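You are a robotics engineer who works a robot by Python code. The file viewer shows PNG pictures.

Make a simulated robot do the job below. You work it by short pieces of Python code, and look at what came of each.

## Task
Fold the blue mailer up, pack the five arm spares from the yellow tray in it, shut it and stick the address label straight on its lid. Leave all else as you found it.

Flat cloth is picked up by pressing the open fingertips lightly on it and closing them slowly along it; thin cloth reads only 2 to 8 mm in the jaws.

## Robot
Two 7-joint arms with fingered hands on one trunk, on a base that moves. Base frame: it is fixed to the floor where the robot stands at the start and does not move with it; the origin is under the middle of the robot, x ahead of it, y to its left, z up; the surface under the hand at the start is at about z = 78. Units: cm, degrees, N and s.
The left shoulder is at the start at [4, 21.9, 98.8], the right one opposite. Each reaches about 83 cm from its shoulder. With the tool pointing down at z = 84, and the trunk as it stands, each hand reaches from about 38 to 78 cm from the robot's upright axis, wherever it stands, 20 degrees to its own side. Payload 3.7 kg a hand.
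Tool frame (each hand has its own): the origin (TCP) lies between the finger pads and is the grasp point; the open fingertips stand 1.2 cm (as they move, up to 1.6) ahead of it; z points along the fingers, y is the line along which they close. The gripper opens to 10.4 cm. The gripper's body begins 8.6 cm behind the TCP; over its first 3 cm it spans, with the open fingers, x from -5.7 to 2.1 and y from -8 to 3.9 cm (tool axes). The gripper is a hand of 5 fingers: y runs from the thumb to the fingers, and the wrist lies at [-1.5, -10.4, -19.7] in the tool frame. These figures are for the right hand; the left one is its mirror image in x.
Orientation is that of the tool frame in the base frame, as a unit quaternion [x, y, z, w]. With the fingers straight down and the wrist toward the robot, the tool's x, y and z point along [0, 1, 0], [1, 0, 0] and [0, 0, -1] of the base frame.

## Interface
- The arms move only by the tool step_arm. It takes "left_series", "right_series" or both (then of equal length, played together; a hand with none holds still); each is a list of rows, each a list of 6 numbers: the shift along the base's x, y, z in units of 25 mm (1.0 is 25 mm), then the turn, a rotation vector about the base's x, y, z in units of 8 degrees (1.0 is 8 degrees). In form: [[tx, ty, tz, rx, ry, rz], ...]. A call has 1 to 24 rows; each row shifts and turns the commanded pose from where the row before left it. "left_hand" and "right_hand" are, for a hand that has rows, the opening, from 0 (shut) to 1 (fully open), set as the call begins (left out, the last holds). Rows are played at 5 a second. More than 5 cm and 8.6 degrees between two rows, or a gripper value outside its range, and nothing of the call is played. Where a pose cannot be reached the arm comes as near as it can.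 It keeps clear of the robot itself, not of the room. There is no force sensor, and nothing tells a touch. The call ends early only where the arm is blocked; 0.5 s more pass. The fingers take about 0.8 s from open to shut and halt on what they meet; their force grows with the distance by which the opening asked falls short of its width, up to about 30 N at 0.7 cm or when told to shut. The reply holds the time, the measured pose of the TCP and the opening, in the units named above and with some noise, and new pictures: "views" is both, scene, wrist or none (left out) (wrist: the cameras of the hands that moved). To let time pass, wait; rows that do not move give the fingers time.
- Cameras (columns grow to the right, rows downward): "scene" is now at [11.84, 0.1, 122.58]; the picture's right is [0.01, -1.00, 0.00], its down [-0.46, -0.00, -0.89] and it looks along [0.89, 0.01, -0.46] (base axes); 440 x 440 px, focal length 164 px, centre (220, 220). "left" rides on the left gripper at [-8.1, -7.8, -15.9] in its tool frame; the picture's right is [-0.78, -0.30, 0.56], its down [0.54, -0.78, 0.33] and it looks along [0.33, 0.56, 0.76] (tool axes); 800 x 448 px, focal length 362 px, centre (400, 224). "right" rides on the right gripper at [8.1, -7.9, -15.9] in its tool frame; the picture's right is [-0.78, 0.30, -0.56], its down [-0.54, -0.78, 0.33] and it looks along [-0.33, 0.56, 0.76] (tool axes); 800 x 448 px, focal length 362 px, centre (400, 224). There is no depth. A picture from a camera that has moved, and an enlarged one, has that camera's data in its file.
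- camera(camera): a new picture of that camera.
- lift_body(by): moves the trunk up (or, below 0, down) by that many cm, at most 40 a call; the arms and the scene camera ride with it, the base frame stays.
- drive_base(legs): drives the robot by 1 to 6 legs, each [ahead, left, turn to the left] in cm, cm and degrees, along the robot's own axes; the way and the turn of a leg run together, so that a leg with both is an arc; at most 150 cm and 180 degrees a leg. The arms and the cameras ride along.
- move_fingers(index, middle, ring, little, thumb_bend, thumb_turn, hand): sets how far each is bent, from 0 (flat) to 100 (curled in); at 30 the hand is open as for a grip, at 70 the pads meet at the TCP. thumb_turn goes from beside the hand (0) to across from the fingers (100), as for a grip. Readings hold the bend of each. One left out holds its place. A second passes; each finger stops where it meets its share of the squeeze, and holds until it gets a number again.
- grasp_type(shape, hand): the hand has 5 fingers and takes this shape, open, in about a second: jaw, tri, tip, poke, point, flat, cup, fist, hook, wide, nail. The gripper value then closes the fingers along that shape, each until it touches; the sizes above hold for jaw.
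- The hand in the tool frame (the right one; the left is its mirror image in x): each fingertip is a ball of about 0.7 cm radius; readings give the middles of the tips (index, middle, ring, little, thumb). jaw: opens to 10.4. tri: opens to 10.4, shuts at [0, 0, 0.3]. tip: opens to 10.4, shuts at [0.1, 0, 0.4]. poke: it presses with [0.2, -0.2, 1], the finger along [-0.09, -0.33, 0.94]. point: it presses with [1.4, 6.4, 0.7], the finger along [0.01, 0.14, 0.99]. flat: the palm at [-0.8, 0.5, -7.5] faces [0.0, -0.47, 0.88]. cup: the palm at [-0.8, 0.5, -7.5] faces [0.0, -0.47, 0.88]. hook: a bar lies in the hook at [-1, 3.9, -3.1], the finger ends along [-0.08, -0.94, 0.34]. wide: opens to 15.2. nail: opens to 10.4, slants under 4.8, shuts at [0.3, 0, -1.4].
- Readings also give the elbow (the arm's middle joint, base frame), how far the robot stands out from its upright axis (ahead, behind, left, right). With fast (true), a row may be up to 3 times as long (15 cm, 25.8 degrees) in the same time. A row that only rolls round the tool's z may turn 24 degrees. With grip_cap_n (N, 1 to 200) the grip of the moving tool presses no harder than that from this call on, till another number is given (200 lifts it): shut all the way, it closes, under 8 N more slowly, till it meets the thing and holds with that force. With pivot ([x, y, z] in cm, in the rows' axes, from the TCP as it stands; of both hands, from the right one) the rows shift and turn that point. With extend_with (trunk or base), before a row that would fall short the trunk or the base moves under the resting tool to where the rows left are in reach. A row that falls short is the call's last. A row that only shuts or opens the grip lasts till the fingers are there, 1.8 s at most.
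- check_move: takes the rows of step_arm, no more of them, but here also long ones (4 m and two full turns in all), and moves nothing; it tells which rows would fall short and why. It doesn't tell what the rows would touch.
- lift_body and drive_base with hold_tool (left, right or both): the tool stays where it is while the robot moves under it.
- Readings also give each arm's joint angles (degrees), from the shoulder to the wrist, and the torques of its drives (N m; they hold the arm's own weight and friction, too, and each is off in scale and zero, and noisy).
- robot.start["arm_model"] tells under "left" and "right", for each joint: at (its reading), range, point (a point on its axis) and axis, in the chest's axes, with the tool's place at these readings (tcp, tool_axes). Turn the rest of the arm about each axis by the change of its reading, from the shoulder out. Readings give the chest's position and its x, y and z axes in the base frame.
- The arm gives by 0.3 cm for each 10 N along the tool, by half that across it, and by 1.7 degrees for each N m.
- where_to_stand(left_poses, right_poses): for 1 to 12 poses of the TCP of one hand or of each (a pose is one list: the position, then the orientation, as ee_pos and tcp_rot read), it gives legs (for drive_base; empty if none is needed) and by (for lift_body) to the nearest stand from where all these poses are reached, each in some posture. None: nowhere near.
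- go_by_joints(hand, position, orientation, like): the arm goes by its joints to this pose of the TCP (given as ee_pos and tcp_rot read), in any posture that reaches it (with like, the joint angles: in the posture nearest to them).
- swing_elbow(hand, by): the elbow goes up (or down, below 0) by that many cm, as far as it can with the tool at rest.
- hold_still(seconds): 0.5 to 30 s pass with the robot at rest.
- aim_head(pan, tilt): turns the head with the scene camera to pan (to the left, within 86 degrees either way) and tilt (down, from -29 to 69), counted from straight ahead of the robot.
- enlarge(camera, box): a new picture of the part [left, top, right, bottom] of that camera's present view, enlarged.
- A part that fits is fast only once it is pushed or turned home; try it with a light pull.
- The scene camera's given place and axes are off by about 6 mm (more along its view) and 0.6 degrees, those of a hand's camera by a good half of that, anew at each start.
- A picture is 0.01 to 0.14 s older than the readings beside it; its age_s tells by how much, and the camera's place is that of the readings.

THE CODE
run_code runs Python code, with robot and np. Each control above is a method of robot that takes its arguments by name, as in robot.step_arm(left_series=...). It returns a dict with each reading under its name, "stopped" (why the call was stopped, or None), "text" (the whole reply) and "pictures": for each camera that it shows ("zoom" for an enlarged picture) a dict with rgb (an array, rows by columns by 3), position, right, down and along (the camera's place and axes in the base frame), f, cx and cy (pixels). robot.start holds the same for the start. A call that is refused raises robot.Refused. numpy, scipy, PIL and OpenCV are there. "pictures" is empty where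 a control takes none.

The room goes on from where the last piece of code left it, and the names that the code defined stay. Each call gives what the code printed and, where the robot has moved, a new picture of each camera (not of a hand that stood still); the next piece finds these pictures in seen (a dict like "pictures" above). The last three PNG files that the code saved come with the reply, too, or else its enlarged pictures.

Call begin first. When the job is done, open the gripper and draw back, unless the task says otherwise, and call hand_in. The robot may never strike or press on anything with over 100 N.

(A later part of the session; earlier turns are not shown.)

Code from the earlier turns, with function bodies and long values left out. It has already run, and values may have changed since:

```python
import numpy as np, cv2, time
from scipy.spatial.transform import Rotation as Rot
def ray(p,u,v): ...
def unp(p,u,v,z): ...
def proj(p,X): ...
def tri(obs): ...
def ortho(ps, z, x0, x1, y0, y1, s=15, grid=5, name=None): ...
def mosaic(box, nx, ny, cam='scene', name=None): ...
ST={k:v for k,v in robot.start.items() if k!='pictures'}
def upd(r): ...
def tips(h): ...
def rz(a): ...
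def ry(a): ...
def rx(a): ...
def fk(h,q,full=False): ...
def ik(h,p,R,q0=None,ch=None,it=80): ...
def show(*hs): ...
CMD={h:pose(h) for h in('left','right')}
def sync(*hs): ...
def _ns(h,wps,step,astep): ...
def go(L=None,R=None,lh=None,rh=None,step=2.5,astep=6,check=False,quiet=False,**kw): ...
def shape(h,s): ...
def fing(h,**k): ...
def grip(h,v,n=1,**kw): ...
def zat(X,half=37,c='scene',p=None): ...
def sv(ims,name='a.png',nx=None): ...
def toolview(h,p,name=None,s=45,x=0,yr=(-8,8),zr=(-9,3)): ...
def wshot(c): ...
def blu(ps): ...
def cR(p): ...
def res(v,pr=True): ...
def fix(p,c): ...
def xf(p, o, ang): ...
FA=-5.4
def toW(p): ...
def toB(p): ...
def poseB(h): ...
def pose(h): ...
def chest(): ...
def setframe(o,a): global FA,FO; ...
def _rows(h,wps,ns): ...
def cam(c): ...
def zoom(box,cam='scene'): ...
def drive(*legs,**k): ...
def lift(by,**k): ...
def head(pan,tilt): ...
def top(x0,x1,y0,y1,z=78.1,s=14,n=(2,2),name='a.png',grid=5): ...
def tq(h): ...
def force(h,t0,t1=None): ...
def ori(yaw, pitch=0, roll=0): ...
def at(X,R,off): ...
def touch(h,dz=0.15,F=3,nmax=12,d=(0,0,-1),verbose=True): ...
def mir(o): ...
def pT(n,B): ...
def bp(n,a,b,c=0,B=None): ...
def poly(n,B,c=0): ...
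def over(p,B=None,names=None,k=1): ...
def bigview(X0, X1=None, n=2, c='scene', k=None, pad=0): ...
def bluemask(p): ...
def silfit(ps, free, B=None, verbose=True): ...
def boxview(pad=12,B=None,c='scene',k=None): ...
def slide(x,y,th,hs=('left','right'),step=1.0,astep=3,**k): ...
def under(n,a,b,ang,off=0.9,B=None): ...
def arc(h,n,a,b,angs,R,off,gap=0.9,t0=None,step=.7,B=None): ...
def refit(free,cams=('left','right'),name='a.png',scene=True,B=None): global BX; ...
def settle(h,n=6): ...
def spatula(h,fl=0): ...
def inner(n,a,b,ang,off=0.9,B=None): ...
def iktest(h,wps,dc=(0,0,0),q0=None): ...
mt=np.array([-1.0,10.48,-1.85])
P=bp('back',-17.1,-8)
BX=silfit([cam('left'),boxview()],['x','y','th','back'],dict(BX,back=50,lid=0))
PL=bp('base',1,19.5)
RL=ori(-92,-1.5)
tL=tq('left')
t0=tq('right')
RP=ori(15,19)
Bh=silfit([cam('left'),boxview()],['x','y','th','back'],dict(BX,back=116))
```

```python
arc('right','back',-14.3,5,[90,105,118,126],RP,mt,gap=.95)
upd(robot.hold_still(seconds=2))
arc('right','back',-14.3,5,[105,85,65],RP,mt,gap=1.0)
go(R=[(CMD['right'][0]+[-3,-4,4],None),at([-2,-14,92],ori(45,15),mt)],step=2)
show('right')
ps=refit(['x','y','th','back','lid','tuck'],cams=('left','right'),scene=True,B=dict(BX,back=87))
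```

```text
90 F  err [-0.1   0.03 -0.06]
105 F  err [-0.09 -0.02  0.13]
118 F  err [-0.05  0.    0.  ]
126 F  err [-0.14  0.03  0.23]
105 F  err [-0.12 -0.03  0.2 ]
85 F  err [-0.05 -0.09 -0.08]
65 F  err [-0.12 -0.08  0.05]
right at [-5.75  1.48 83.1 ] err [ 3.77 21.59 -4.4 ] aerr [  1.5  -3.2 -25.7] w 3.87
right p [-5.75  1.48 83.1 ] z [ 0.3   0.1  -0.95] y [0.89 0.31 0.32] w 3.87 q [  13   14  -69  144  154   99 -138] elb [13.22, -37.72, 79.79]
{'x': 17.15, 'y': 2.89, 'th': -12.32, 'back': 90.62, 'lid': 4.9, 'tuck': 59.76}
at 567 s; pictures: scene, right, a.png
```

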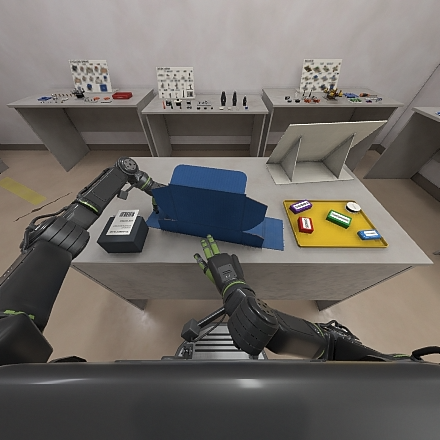

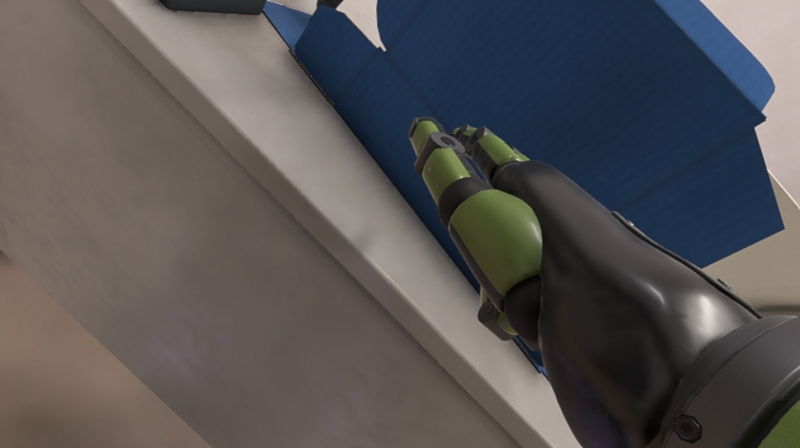

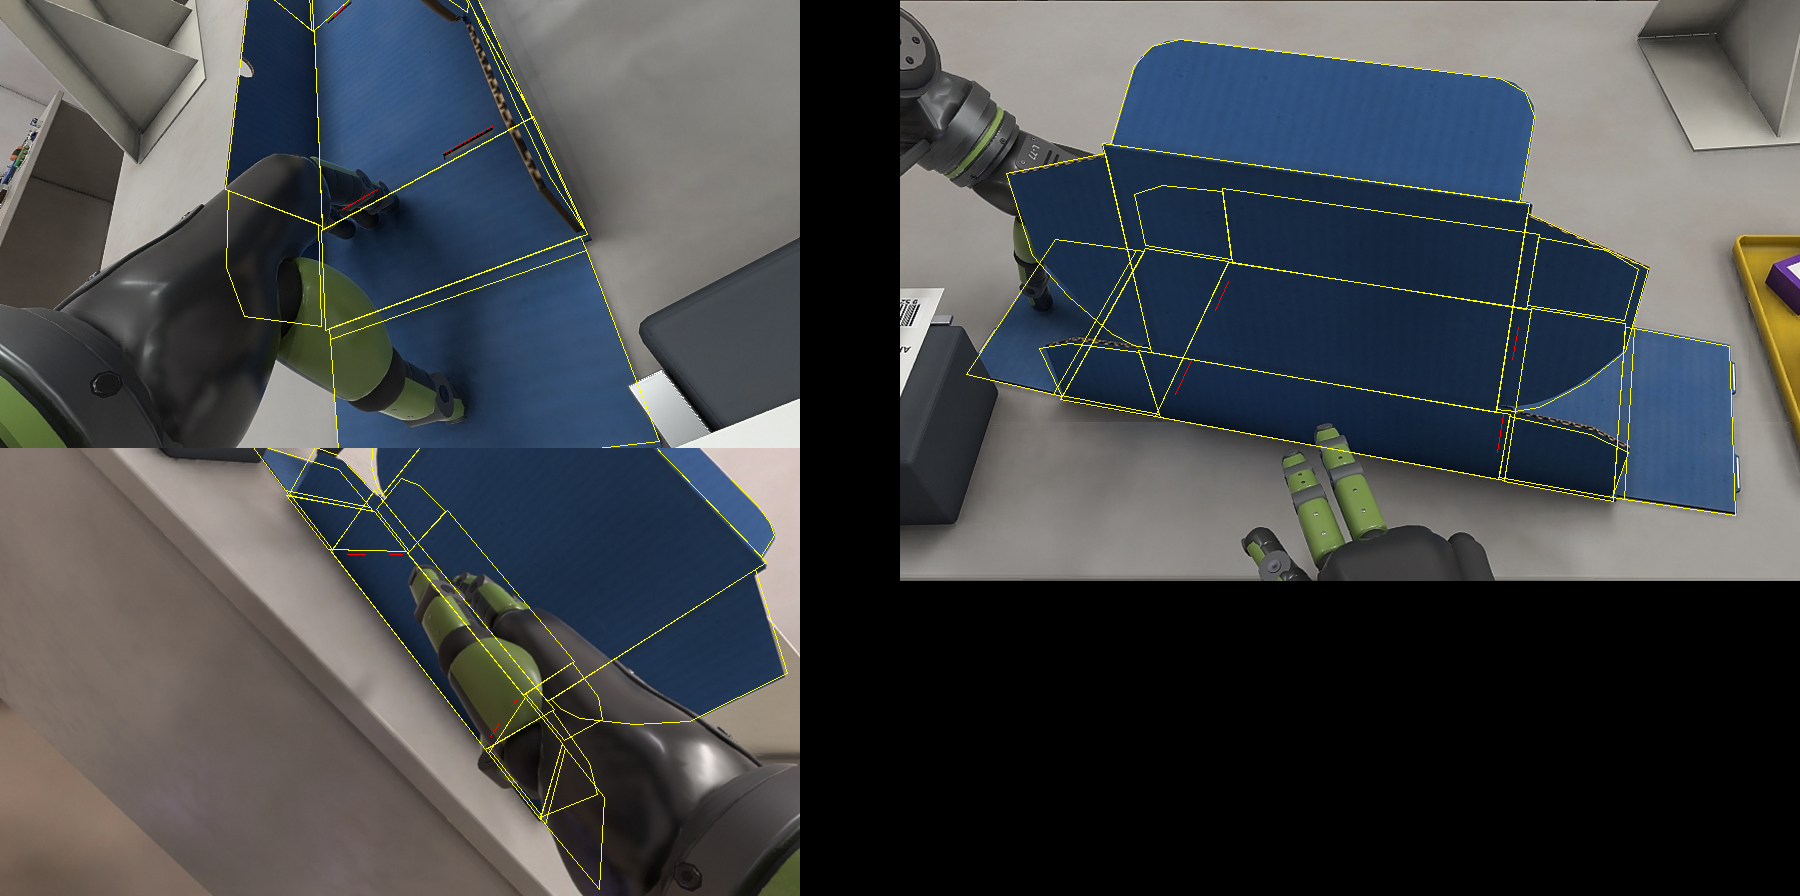

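```python
_go=go
def go(*a,**k):
    r=_go(*a,**k)
    if k.get('check'):return r
    for h in('left','right'):
        p,R=pose(h);e=np.linalg.norm(p-CMD[h][0]);ae=np.degrees(Rot.from_matrix(R@CMD[h][1].T).magnitude())
        if e>2.2 or ae>7 or ('short' in ST['text'] and (h[0].upper() in k)):
            print('OFF',h,round(e,1),round(ae,1),[l for l in ST['text'].split('\n') if 'short' in l][:2]);sync(h);r=False
    return r
sync('right')
go(L=[(CMD['left'][0]+[0,0,4],None),(CMD['left'][0]+[0,5,22],None)],step=2)
go(L=([10,38,104],ori(-60)))
drive([-16,0,0]);show()
def joints(h,p,R,like=None):
    a=dict(hand=h,position=[float(x) for x in toB(p)],orientation=[float(x) for x in Rot.from_matrix(rz(FA)@R).as_quat()])
    if like is not None:a['like']=[float(x) for x in like]
    r=upd(robot.go_by_joints(**a));sync(h);show(h)
joints('right',[-14,-28,102],ori(55),[69,52,-61,110,81,-68,0])
```

```text
left at [22.27 26.88 99.9 ] err [-0.05  0.03  0.  ] aerr [-0.1  0.2  0.1] w 10.15
left at [  9.93  38.01 103.95] err [-0.07  0.01 -0.05] aerr [-0.1  0.2  0.1] w 10.15
robot [-12.57, -7.35, -5.4] chest W [-52.12   0.32 110.  ]
left p [ -6.79  37.69 104.2 ] z [ 0.   -0.01 -1.  ] y [ 0.5  -0.87  0.01] w 10.15 q [ 77  69 -45  86 108 -94 -39] elb [8.76, 42.09, 108.58]
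right p [-22.46   1.41  83.14] z [ 0.31  0.1  -0.95] y [0.9  0.31 0.32] w 3.87 q [  14   14  -69  144  155   98 -137] elb [-3.41, -35.89, 79.97]
right p [-13.88 -27.99 102.05] z [ 0.  0. -1.] y [0.57 0.82 0.  ] w 3.84 q [ 73  80 -47 119 110 -78 -14] elb [-6.83, -60.63, 109.39]
at 581 s; pictures: scene, right, left
```

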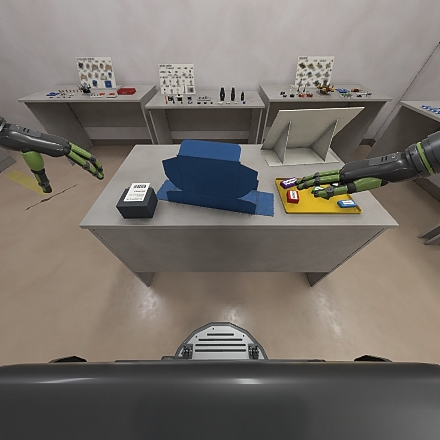

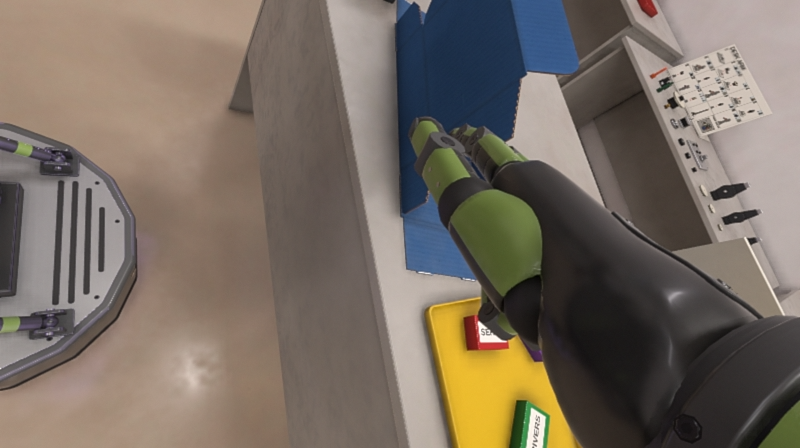

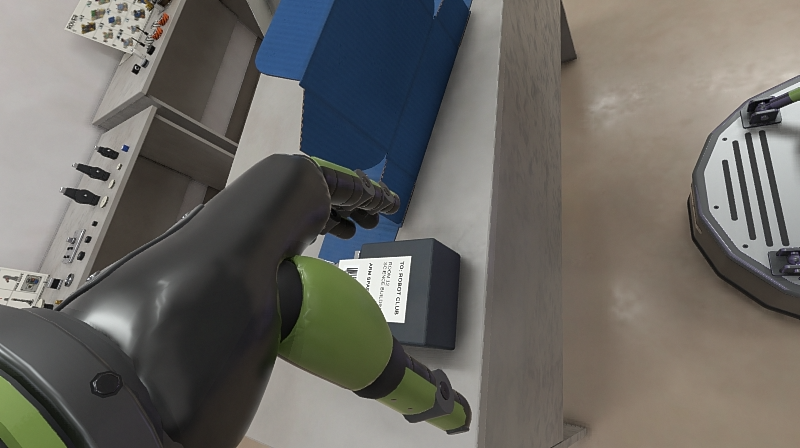

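```python
drive([18,0,0])
shape('left','point');shape('right','jaw');grip('right',1,n=3);settle('left');settle('right')
print(ST['left_fingertips'],ST['right_fingertips'])
BX.update(back=94,lid=0,tuck=65)
BX=silfit([cam('right'),boxview()],['x','y','th','back','front'])
li=np.array(ST['left_fingertips'][0]);ri=np.array(ST['right_fingertips'][0])
RL=ori(BX['th']-20,15);RRr=ori(BX['th']+82,0)
PLs=lambda g,h:bp('base',-7.9-g,10.5,h);PRs=lambda g,h:bp('base',8.3+g,-10.8,h)
WL=[at(PLs(7,18),RL,li),at(PLs(3,3),RL,li)];WR=[at(PRs(3,22)+[0,-8,0],RRr,ri),at(PRs(2.5,12),RRr,ri),at(PRs(2.5,4),RRr,ri)]
go(L=WL,check=True);go(R=WR,check=True)
go(L=WL);go(R=WR);show()
ps=refit(['x','y','th','back','front'],cams=('left','right'),scene=True)
```

```text
robot [5.33, -8.77, -5.6] chest W [-33.24   0.02 110.11]
left point [28.0, 98.0, 98.0, 96.0, 98.0, 59.0] [[-1.4, 6.41, 0.05], [0.91, -0.7, -5.49], [2.51, -1.03, -5.95], [3.89, -1.08, -6.25], [-1.78, 3.16, -2.54]]
right jaw [30.0, 29.0, 37.0, 42.0, 33.0, 93.0] [[0.58, 6.01, 0.23], [-0.98, 6.06, 0.29], [-2.83, 5.05, 0.18], [-4.44, 4.56, -1.43], [0.74, -5.26, 0.4]]
right w 10.08 [31.0, 30.0, 30.0, 32.0, 30.0, 97.0] [[0.53, 5.87, 0.31], [-1.01, 5.91, 0.48], [-2.78, 5.87, -0.01], [-4.17, 5.38, -1.85], [-0.06, -5.89, 0.24]]
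[[-1.38, 6.28, 0.04], [0.97, -0.8, -5.78], [2.55, -1.01, -6.14], [3.69, -0.93, -6.7], [-1.78, 3.11, -2.7]] [[0.53, 5.87, 0.31], [-1.01, 5.91, 0.48], [-2.78, 5.87, -0.01], [-4.17, 5.38, -1.85], [-0.06, -5.89, 0.24]]
{'x': 17.22, 'y': 2.87, 'th': -12.29, 'back': 93.77, 'front': 83.95}
left hand would fall short: row 9 (row 9: joint 4 at its end (1 is at the shoulder); short by 2.6 cm and 4.0 degrees; another posture of the arm reaches the last pose; with extend_with the robot looks for a place from which the rows are in reach)
left fingertips at the last pose, as now bent (base frame): [[48.7, 2.7, 81.3], [43.5, 9.6, 85.1], [44.2, 11.0, 85.4], [44.9, 12.1, 85.9], [45.5, 4.7, 83.1]]
every row is in reach
right fingertips at the last pose, as now bent (base frame): [[62.9, -24.3, 82.3], [64.3, -25.0, 82.2], [65.9, -25.8, 82.6], [67.0, -26.7, 84.4], [58.3, -35.2, 82.3]]
left at [ 1.86 22.6  95.75] err [-2.54  2.73 16.19] aerr [ 1.3  1.1 -3.1] w 9.59
OFF left 16.6 3.5 ['left hand out of reach, approached as far as the arm can: row 9 (row 9: joint 4 at its end (1 is at the shoulder); short by 2.5 cm and 4.0 degrees)']
right at [ 23.96 -15.77  82.76] err [ 0.02 -0.09  0.3 ] aerr [ 0.1 -0.   0. ] w 10.09
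left p [ 1.94 22.69 95.58] z [ 0.19 -0.13 -0.97] y [ 0.79 -0.57  0.23] w 9.59 q [ 56  94 -50 144  79 -44  22] elb [14.54, 44.18, 111.57]
right p [ 23.96 -15.77  82.76] z [ 0.  0. -1.] y [0.35 0.94 0.  ] w 10.09 q [ 65  35 -60  72  91 -69 -43] elb [30.08, -50.18, 99.46]
{'x': 17.18, 'y': 2.86, 'th': -12.14, 'back': 93.99, 'front': 83.58}
at 596 s; pictures: scene, right, left, a.png
```

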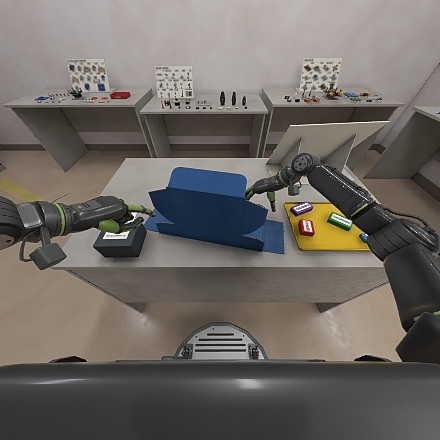

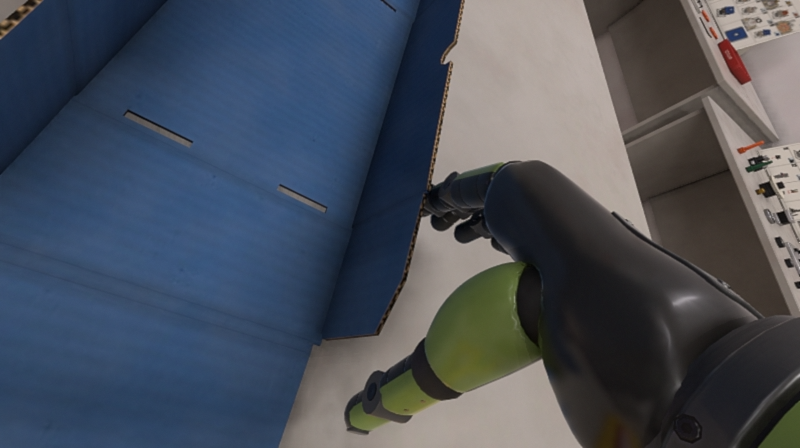

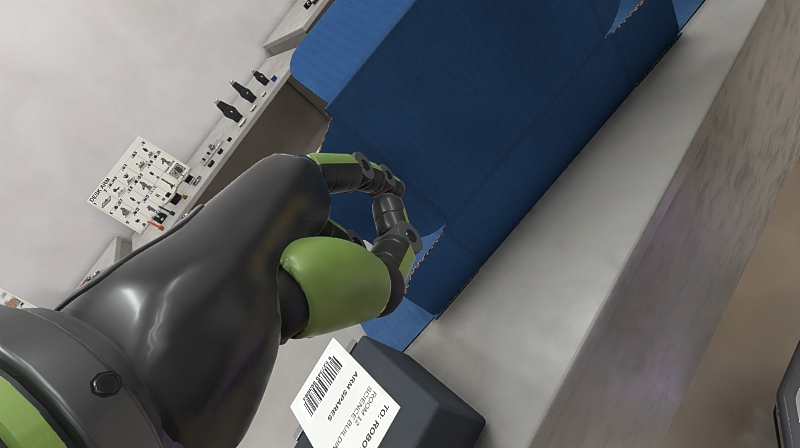

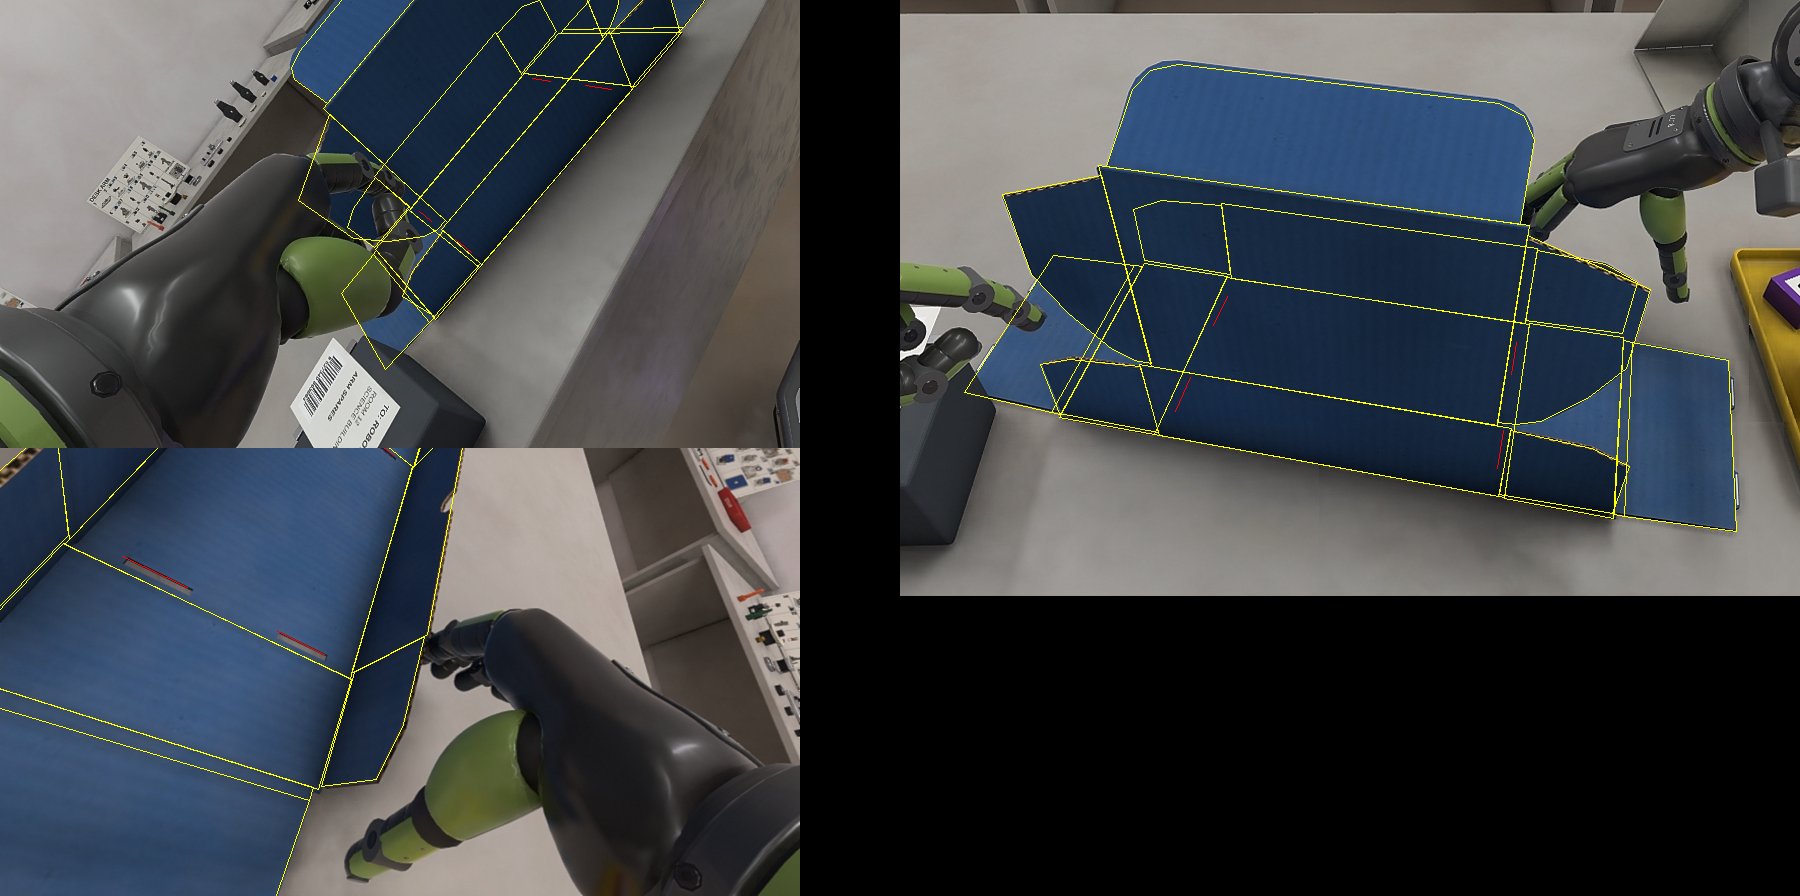

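```python
drive([-4,0,0],hold_tool='both');lift(4,hold_tool='both')
RL=ori(BX['th']-22,12)
WL=[at(PLs(4.5,10),RL,li),at(PLs(2.5,3),RL,li)]
go(L=WL,check=True)
if go(L=WL):
    go(L=at(PLs(.85,3),RL,li),R=at(PRs(1.0,4),RRr,ri),step=.5)
    slide(20,2.8,-35,step=1.2,astep=3)
    ps=refit(['x','y','th'],cams=('left','right'),scene=True)
show()
```

```text
robot [1.09, -8.0, -5.2] chest W [-37.38   0.2  110.05]
chest W [-37.26   0.16 113.61]
every row is in reach
left fingertips at the last pose, as now bent (base frame): [[49.0, 2.3, 81.3], [44.2, 9.3, 85.5], [45.0, 10.7, 85.8], [45.7, 11.7, 86.3], [45.9, 4.4, 83.2]]
left at [ 4.91 19.84 79.97] err [ 0.01 -0.07  0.09] aerr [ 0.1 -0.1 -0.1] w 9.59
left at [ 6.3  19.46 79.88] err [-0.22 -0.1  -0.  ] aerr [ 0.1 -0.  -0.3] w 9.59
right at [ 22.47 -15.4   82.53] err [ 0.01 -0.06  0.07] aerr [ 0.1 -0.   0. ] w 10.09
left at [16.55 22.24 80.04] err [-0.11 -0.09  0.16] aerr [-0.1  0.2 -0.1] w 9.59
right at [ 17.83 -15.96  82.51] err [0.04 0.06 0.05] aerr [-0.2  0.1  0.1] w 10.09
{'x': 19.17, 'y': 2.34, 'th': -33.48}
left p [16.55 22.24 80.04] z [ 0.11 -0.18 -0.98] y [ 0.53 -0.82  0.21] w 9.59 q [ 54  54 -68  83 106 -41 -49] elb [26.22, 35.6, 103.09]
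right p [ 17.83 -15.96  82.51] z [-0. -0. -1.] y [ 0.68  0.73 -0.  ] w 10.09 q [ 57  42 -62  88  71 -57  -9] elb [22.64, -52.6, 101.76]
at 606 s; pictures: scene, right, left, a.png
```

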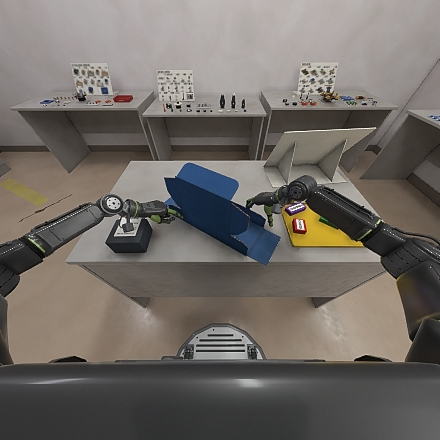

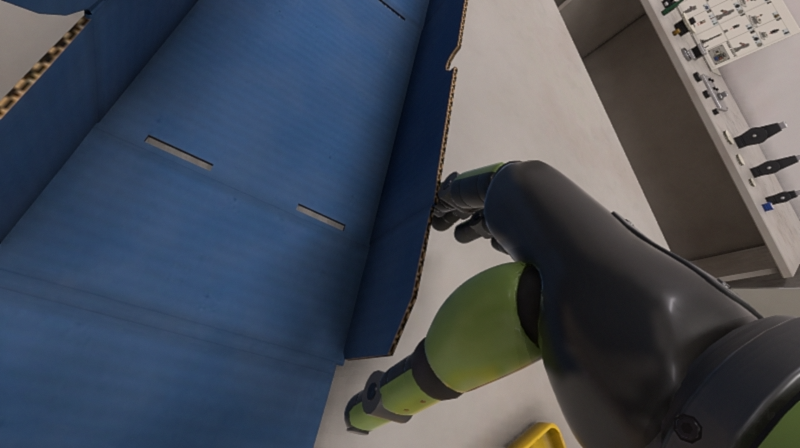

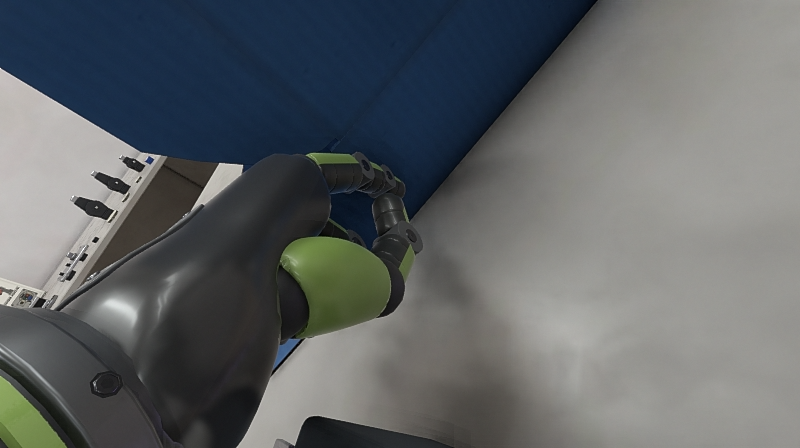

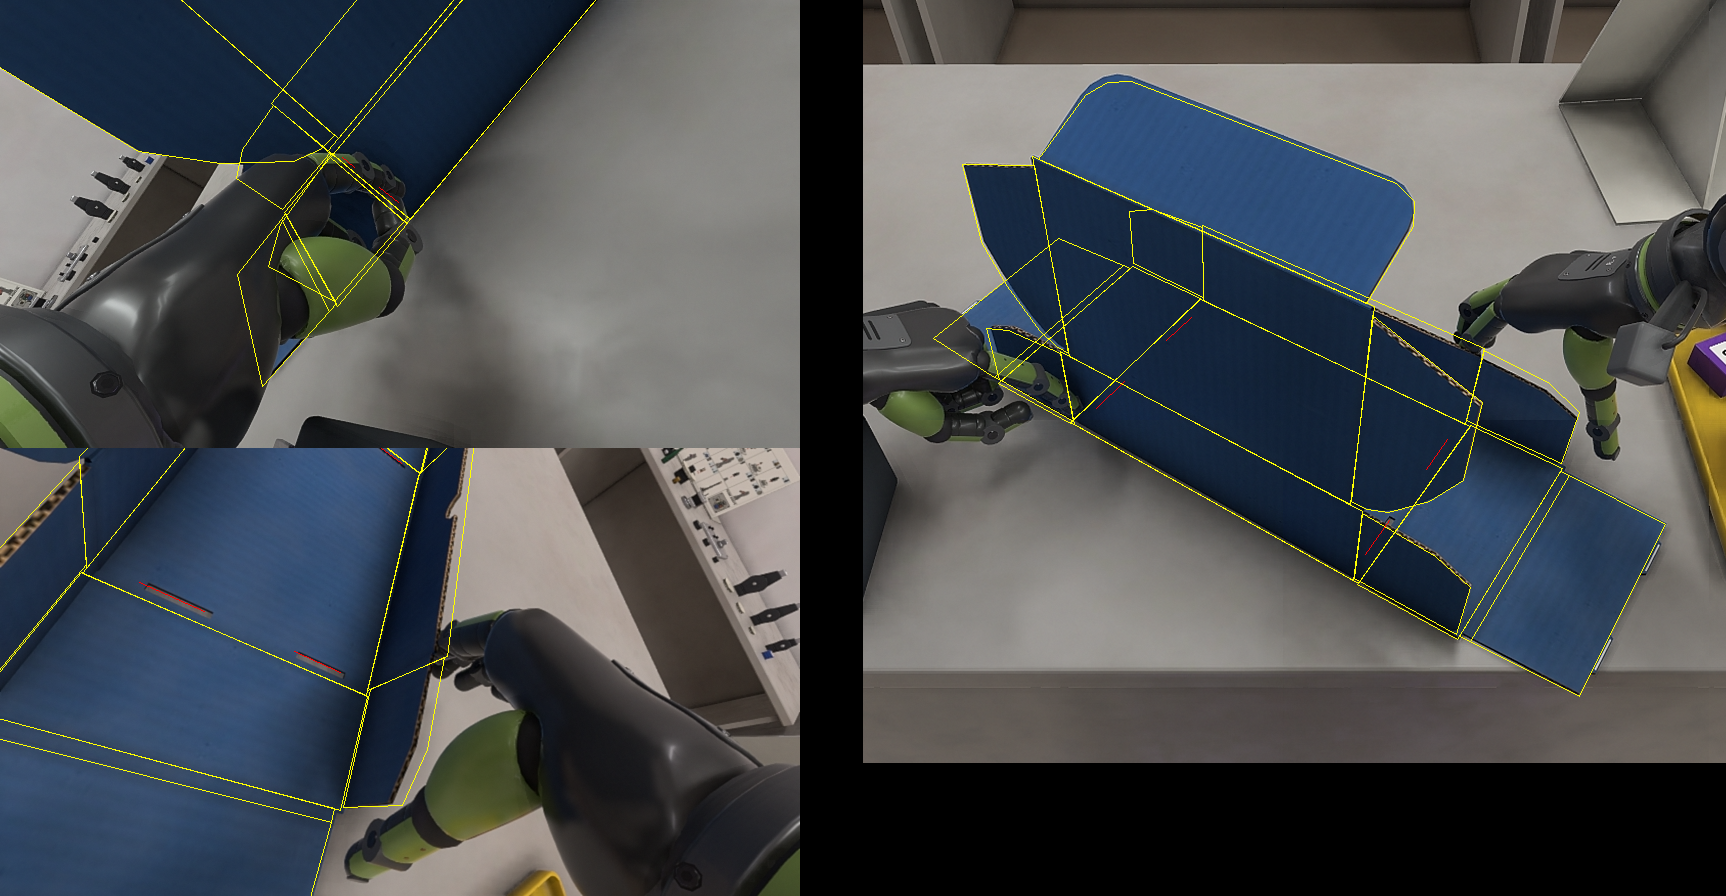

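```python
WL=[];WR=[]
for f in np.linspace(0.125,1,8):
    B=dict(BX,x=19.5+f*2.0,y=2.4-f*.4,th=-34-f*50)
    WL.append(at(bp('base',-8.6,10.3,3,B),ori(-56-8*f,12),li));WR.append(at(bp('base',9.2,-10.6,4,B),ori(B['th']+82+5*f,0),ri))
go(L=WL,R=WR,check=True)
go(L=WL,R=WR,step=1.2,astep=3);BX=B
go(L=(CMD['left'][0]+[-1,4,3],None),R=(CMD['right'][0]+[0,-3,8],None))
go(L=([12,34,104],ori(-50)),R=([14,-22,100],ori(50)))
ps=refit(['x','y','th','front','back'],cams=('left','right'),scene=True)
```

```text
every row is in reach
left fingertips at the last pose, as now bent (base frame): [[70.2, -3.3, 81.3], [69.5, 5.1, 85.5], [70.9, 5.9, 85.8], [72.0, 6.4, 86.3], [68.5, -0.1, 83.2]]
right fingertips at the last pose, as now bent (base frame): [[49.5, -21.3, 82.2], [49.6, -22.9, 82.1], [49.5, -24.7, 82.5], [49.0, -26.1, 84.3], [37.8, -21.4, 82.3]]
left at [29.4  17.69 79.95] err [ 0.01 -0.07  0.07] aerr [-0.1 -0.1 -0.3] w 9.59
right at [ 5.94 -9.16 82.45] err [-0.15 -0.07 -0.01] aerr [ 0.  -0.3  0.1] w 10.16
left at [28.24 21.73 82.87] err [-0.15 -0.03 -0.01] aerr [-0.2 -0.1 -0.3] w 9.59
right at [  6.05 -11.93  90.54] err [-0.04  0.16  0.08] aerr [ 0.  -0.2 -0. ] w 10.11
left at [ 11.9   33.83 104.3 ] err [-0.1  -0.17  0.3 ] aerr [ 0.1 -0.3 -0.2] w 9.59
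right at [ 13.97 -22.   100.1 ] err [-0.03 -0.    0.1 ] aerr [-0.1 -0.1  0.2] w 10.11
{'x': 19.31, 'y': 1.29, 'th': -82.85, 'front': 95.76, 'back': 92.0}
at 615 s; pictures: scene, right, left, a.png
```

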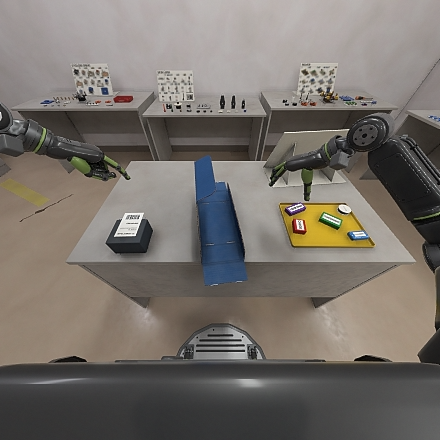

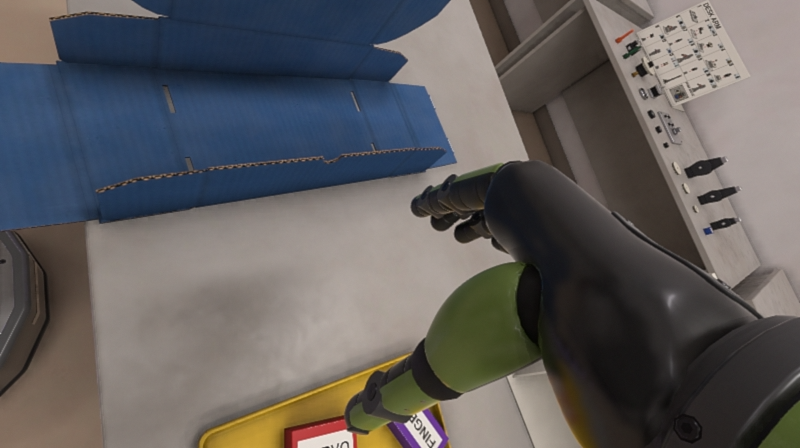

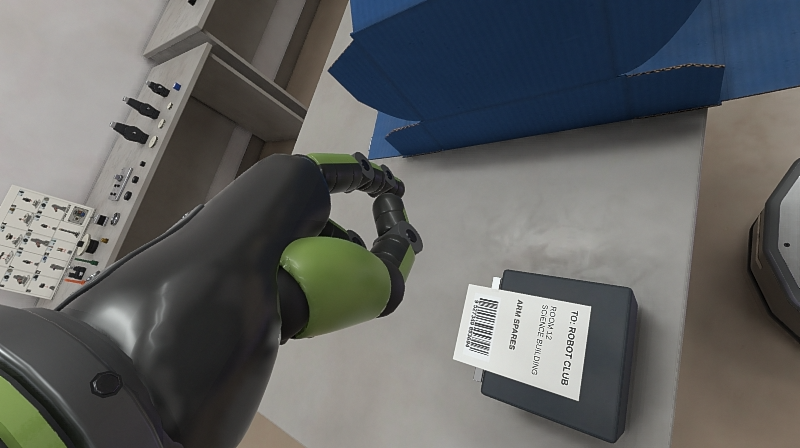

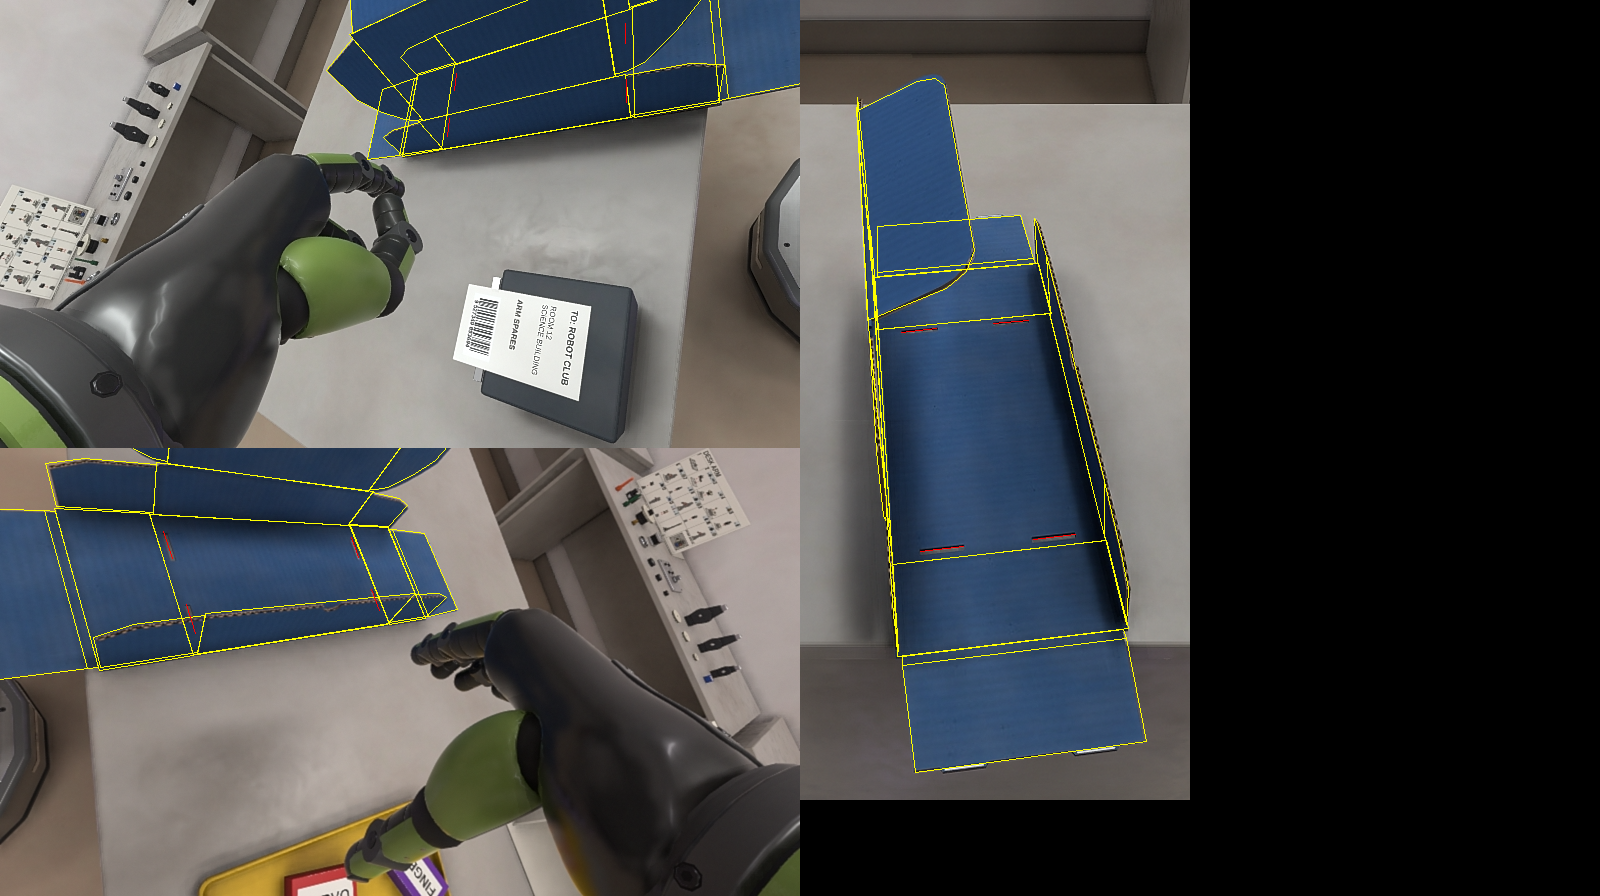

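```python
def Rb(yaw=0,pitch=0,roll=0,B=None): return ori((B or BX)['th']+180+yaw,pitch,roll)
P=bp('front',13.0,3.0);print(P)
W=[(P+[0,0,12],Rb()),(P,Rb())]
go(R=W,check=True)
go(R=W[0],rh=.5);go(R=W[1],step=1.5)
grip('right',0,n=4,grip_cap_n=10)
sv([cam('right')])
```

```text
[23.21 -5.72 83.17]
every row is in reach
right fingertips at the last pose, as now bent (base frame): [[60.4, -14.1, 82.9], [62.0, -13.9, 82.8], [63.8, -13.9, 83.2], [65.3, -14.1, 85.1], [61.3, -25.8, 83.0]]
right at [23.05 -5.62 95.34] err [-0.16  0.11  0.17] aerr [0.2 0.3 0.2] w 5.12
right at [23.22 -5.76 83.2 ] err [ 0.   -0.04  0.03] aerr [0.1 0.1 0.2] w 5.12
right w 0.02 [70.0, 70.0, 71.0, 71.0, 70.0, 100.0] [[0.5, 0.63, 0.4], [-1.18, 0.48, 0.41], [-2.82, 0.42, 0.1], [-4.35, 0.34, -1.2], [0.06, -0.76, 0.29]]
at 623 s; pictures: scene, right, a.png
```

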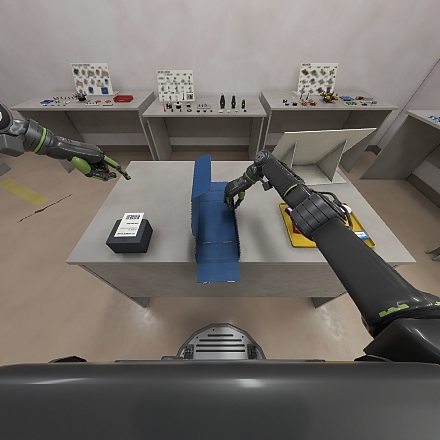

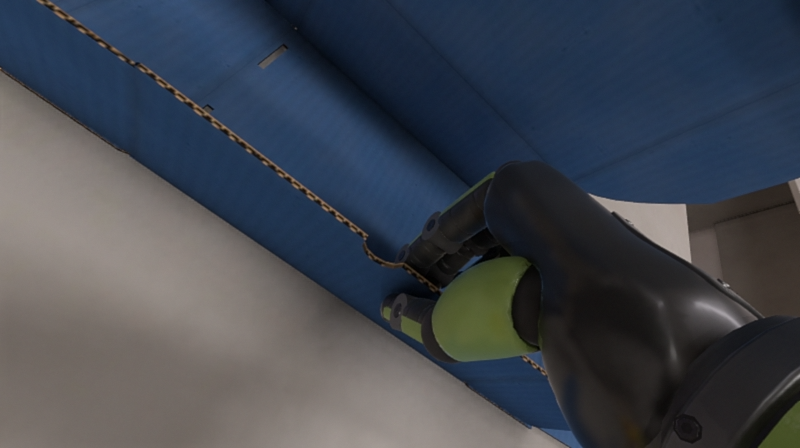

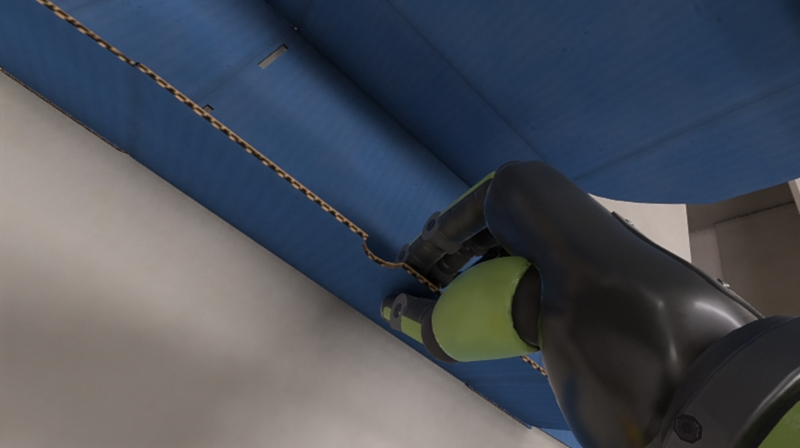

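```python
BX=silfit([cam('left'),boxview()],['x','y','th','front'])
slide(29.5,1.5,-100,hs=['right'],step=1.2)
BX=silfit([cam('left'),boxview()],['x','y','th','front'])
slide(30,1.8,-135,hs=['right'],step=1.2)
ps=refit(['x','y','th','front','back'],cams=('left',),scene=True);show('right')
```

```text
{'x': 19.86, 'y': 2.02, 'th': -87.09, 'front': 110.59}
right at [24.13 -5.88 83.21] err [-6.91  0.92  0.04] aerr [ 0.   0.1 11.3] w 0.02
OFF left 0.2 0.4 ['right hand out of reach, approached as far as the arm can: row 2 (row 2: the arm is stretched; short by 0.9 cm and 1.0 degrees)']
OFF right 7.0 11.3 ['right hand out of reach, approached as far as the arm can: row 2 (row 2: the arm is stretched; short by 0.9 cm and 1.0 degrees)']
{'x': 20.9, 'y': 2.14, 'th': -88.53, 'front': 115.14}
right at [26.31 -6.12 83.24] err [-0.1  -0.06  0.03] aerr [-0.3 -0.   0.2] w 0.02
{'x': 29.52, 'y': 1.43, 'th': -133.59, 'front': 123.67, 'back': 87.11}
right p [26.31 -6.12 83.24] z [-0. -0. -1.] y [ 0.65  0.76 -0.  ] w 0.02 q [ 66  17 -61  57  70 -59 -19] elb [30.83, -40.87, 102.12]
at 628 s; pictures: scene, right, a.png
```

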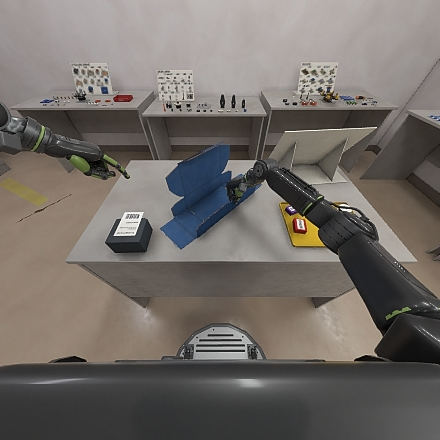

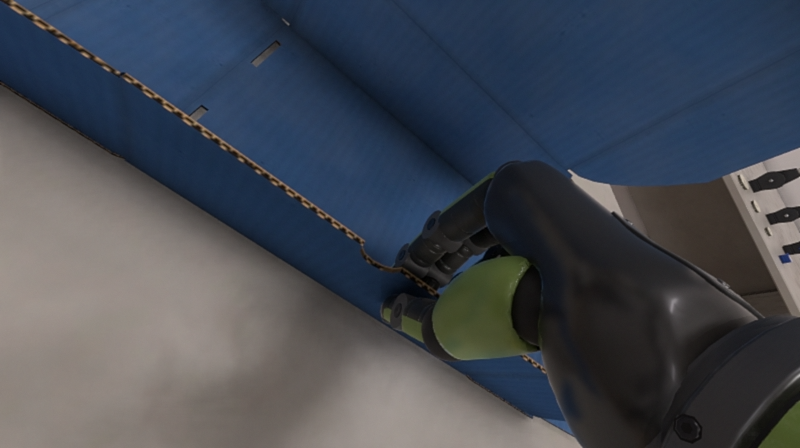

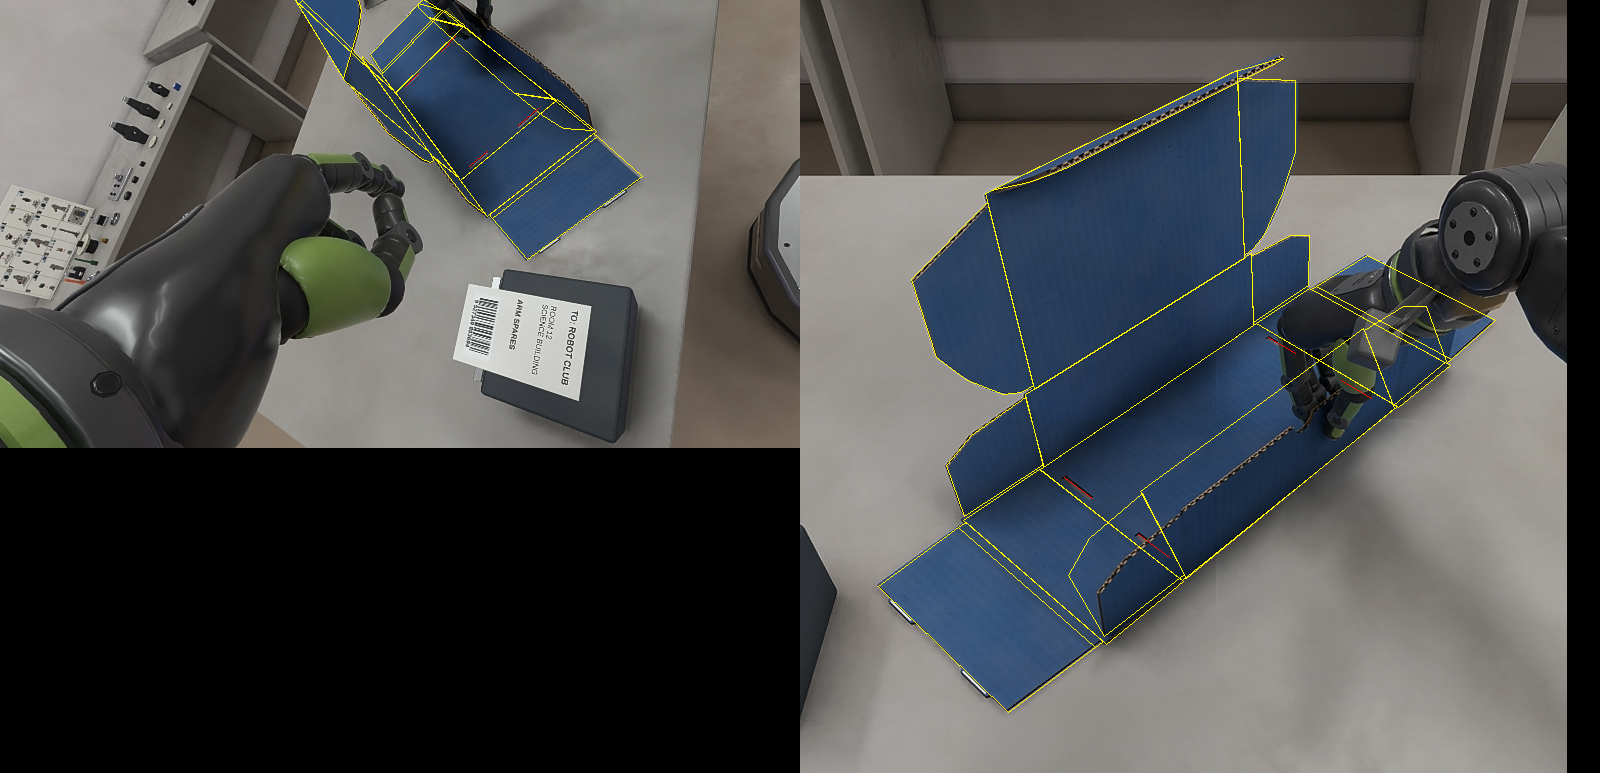

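```python
BX['front']=88
slide(30,2.2,-165,hs=['right'],step=1.2)
slide(26.5,3.5,-180,hs=['right'],step=1.2)
grip('right',.5,n=4,grip_cap_n=200)
go(R=[(CMD['right'][0]+[0,0,8],None),([14,-26,96],ori(60))])
go(L=([16,28,98],ori(-70)))
ps=refit(['x','y','th','front','back'],cams=('left','right'),scene=True)
```

```text
right at [23.49 -2.71 83.26] err [ 0.05 -0.14  0.05] aerr [-0.6 -0.1  0.1] w 0.02
right at [19.    0.52 83.19] err [ 0.06 -0.06 -0.02] aerr [-0.1 -0.2  0.2] w 0.02
right w 5.11 [50.0, 50.0, 50.0, 50.0, 51.0, 100.0] [[0.6, 3.32, 0.45], [-1.04, 3.29, 0.45], [-2.67, 3.43, 0.08], [-4.31, 3.58, -1.18], [0.05, -3.34, 0.34]]
right at [ 14.06 -26.14  96.26] err [ 0.06 -0.14  0.26] aerr [0.  0.  0.1] w 5.11
left at [16.12 28.12 97.93] err [ 0.12  0.12 -0.07] aerr [-0.2  0.3  0.2] w 9.59
{'x': 26.74, 'y': 3.11, 'th': -181.85, 'front': 96.05, 'back': 86.1}
at 640 s; pictures: scene, right, left, a.png
```

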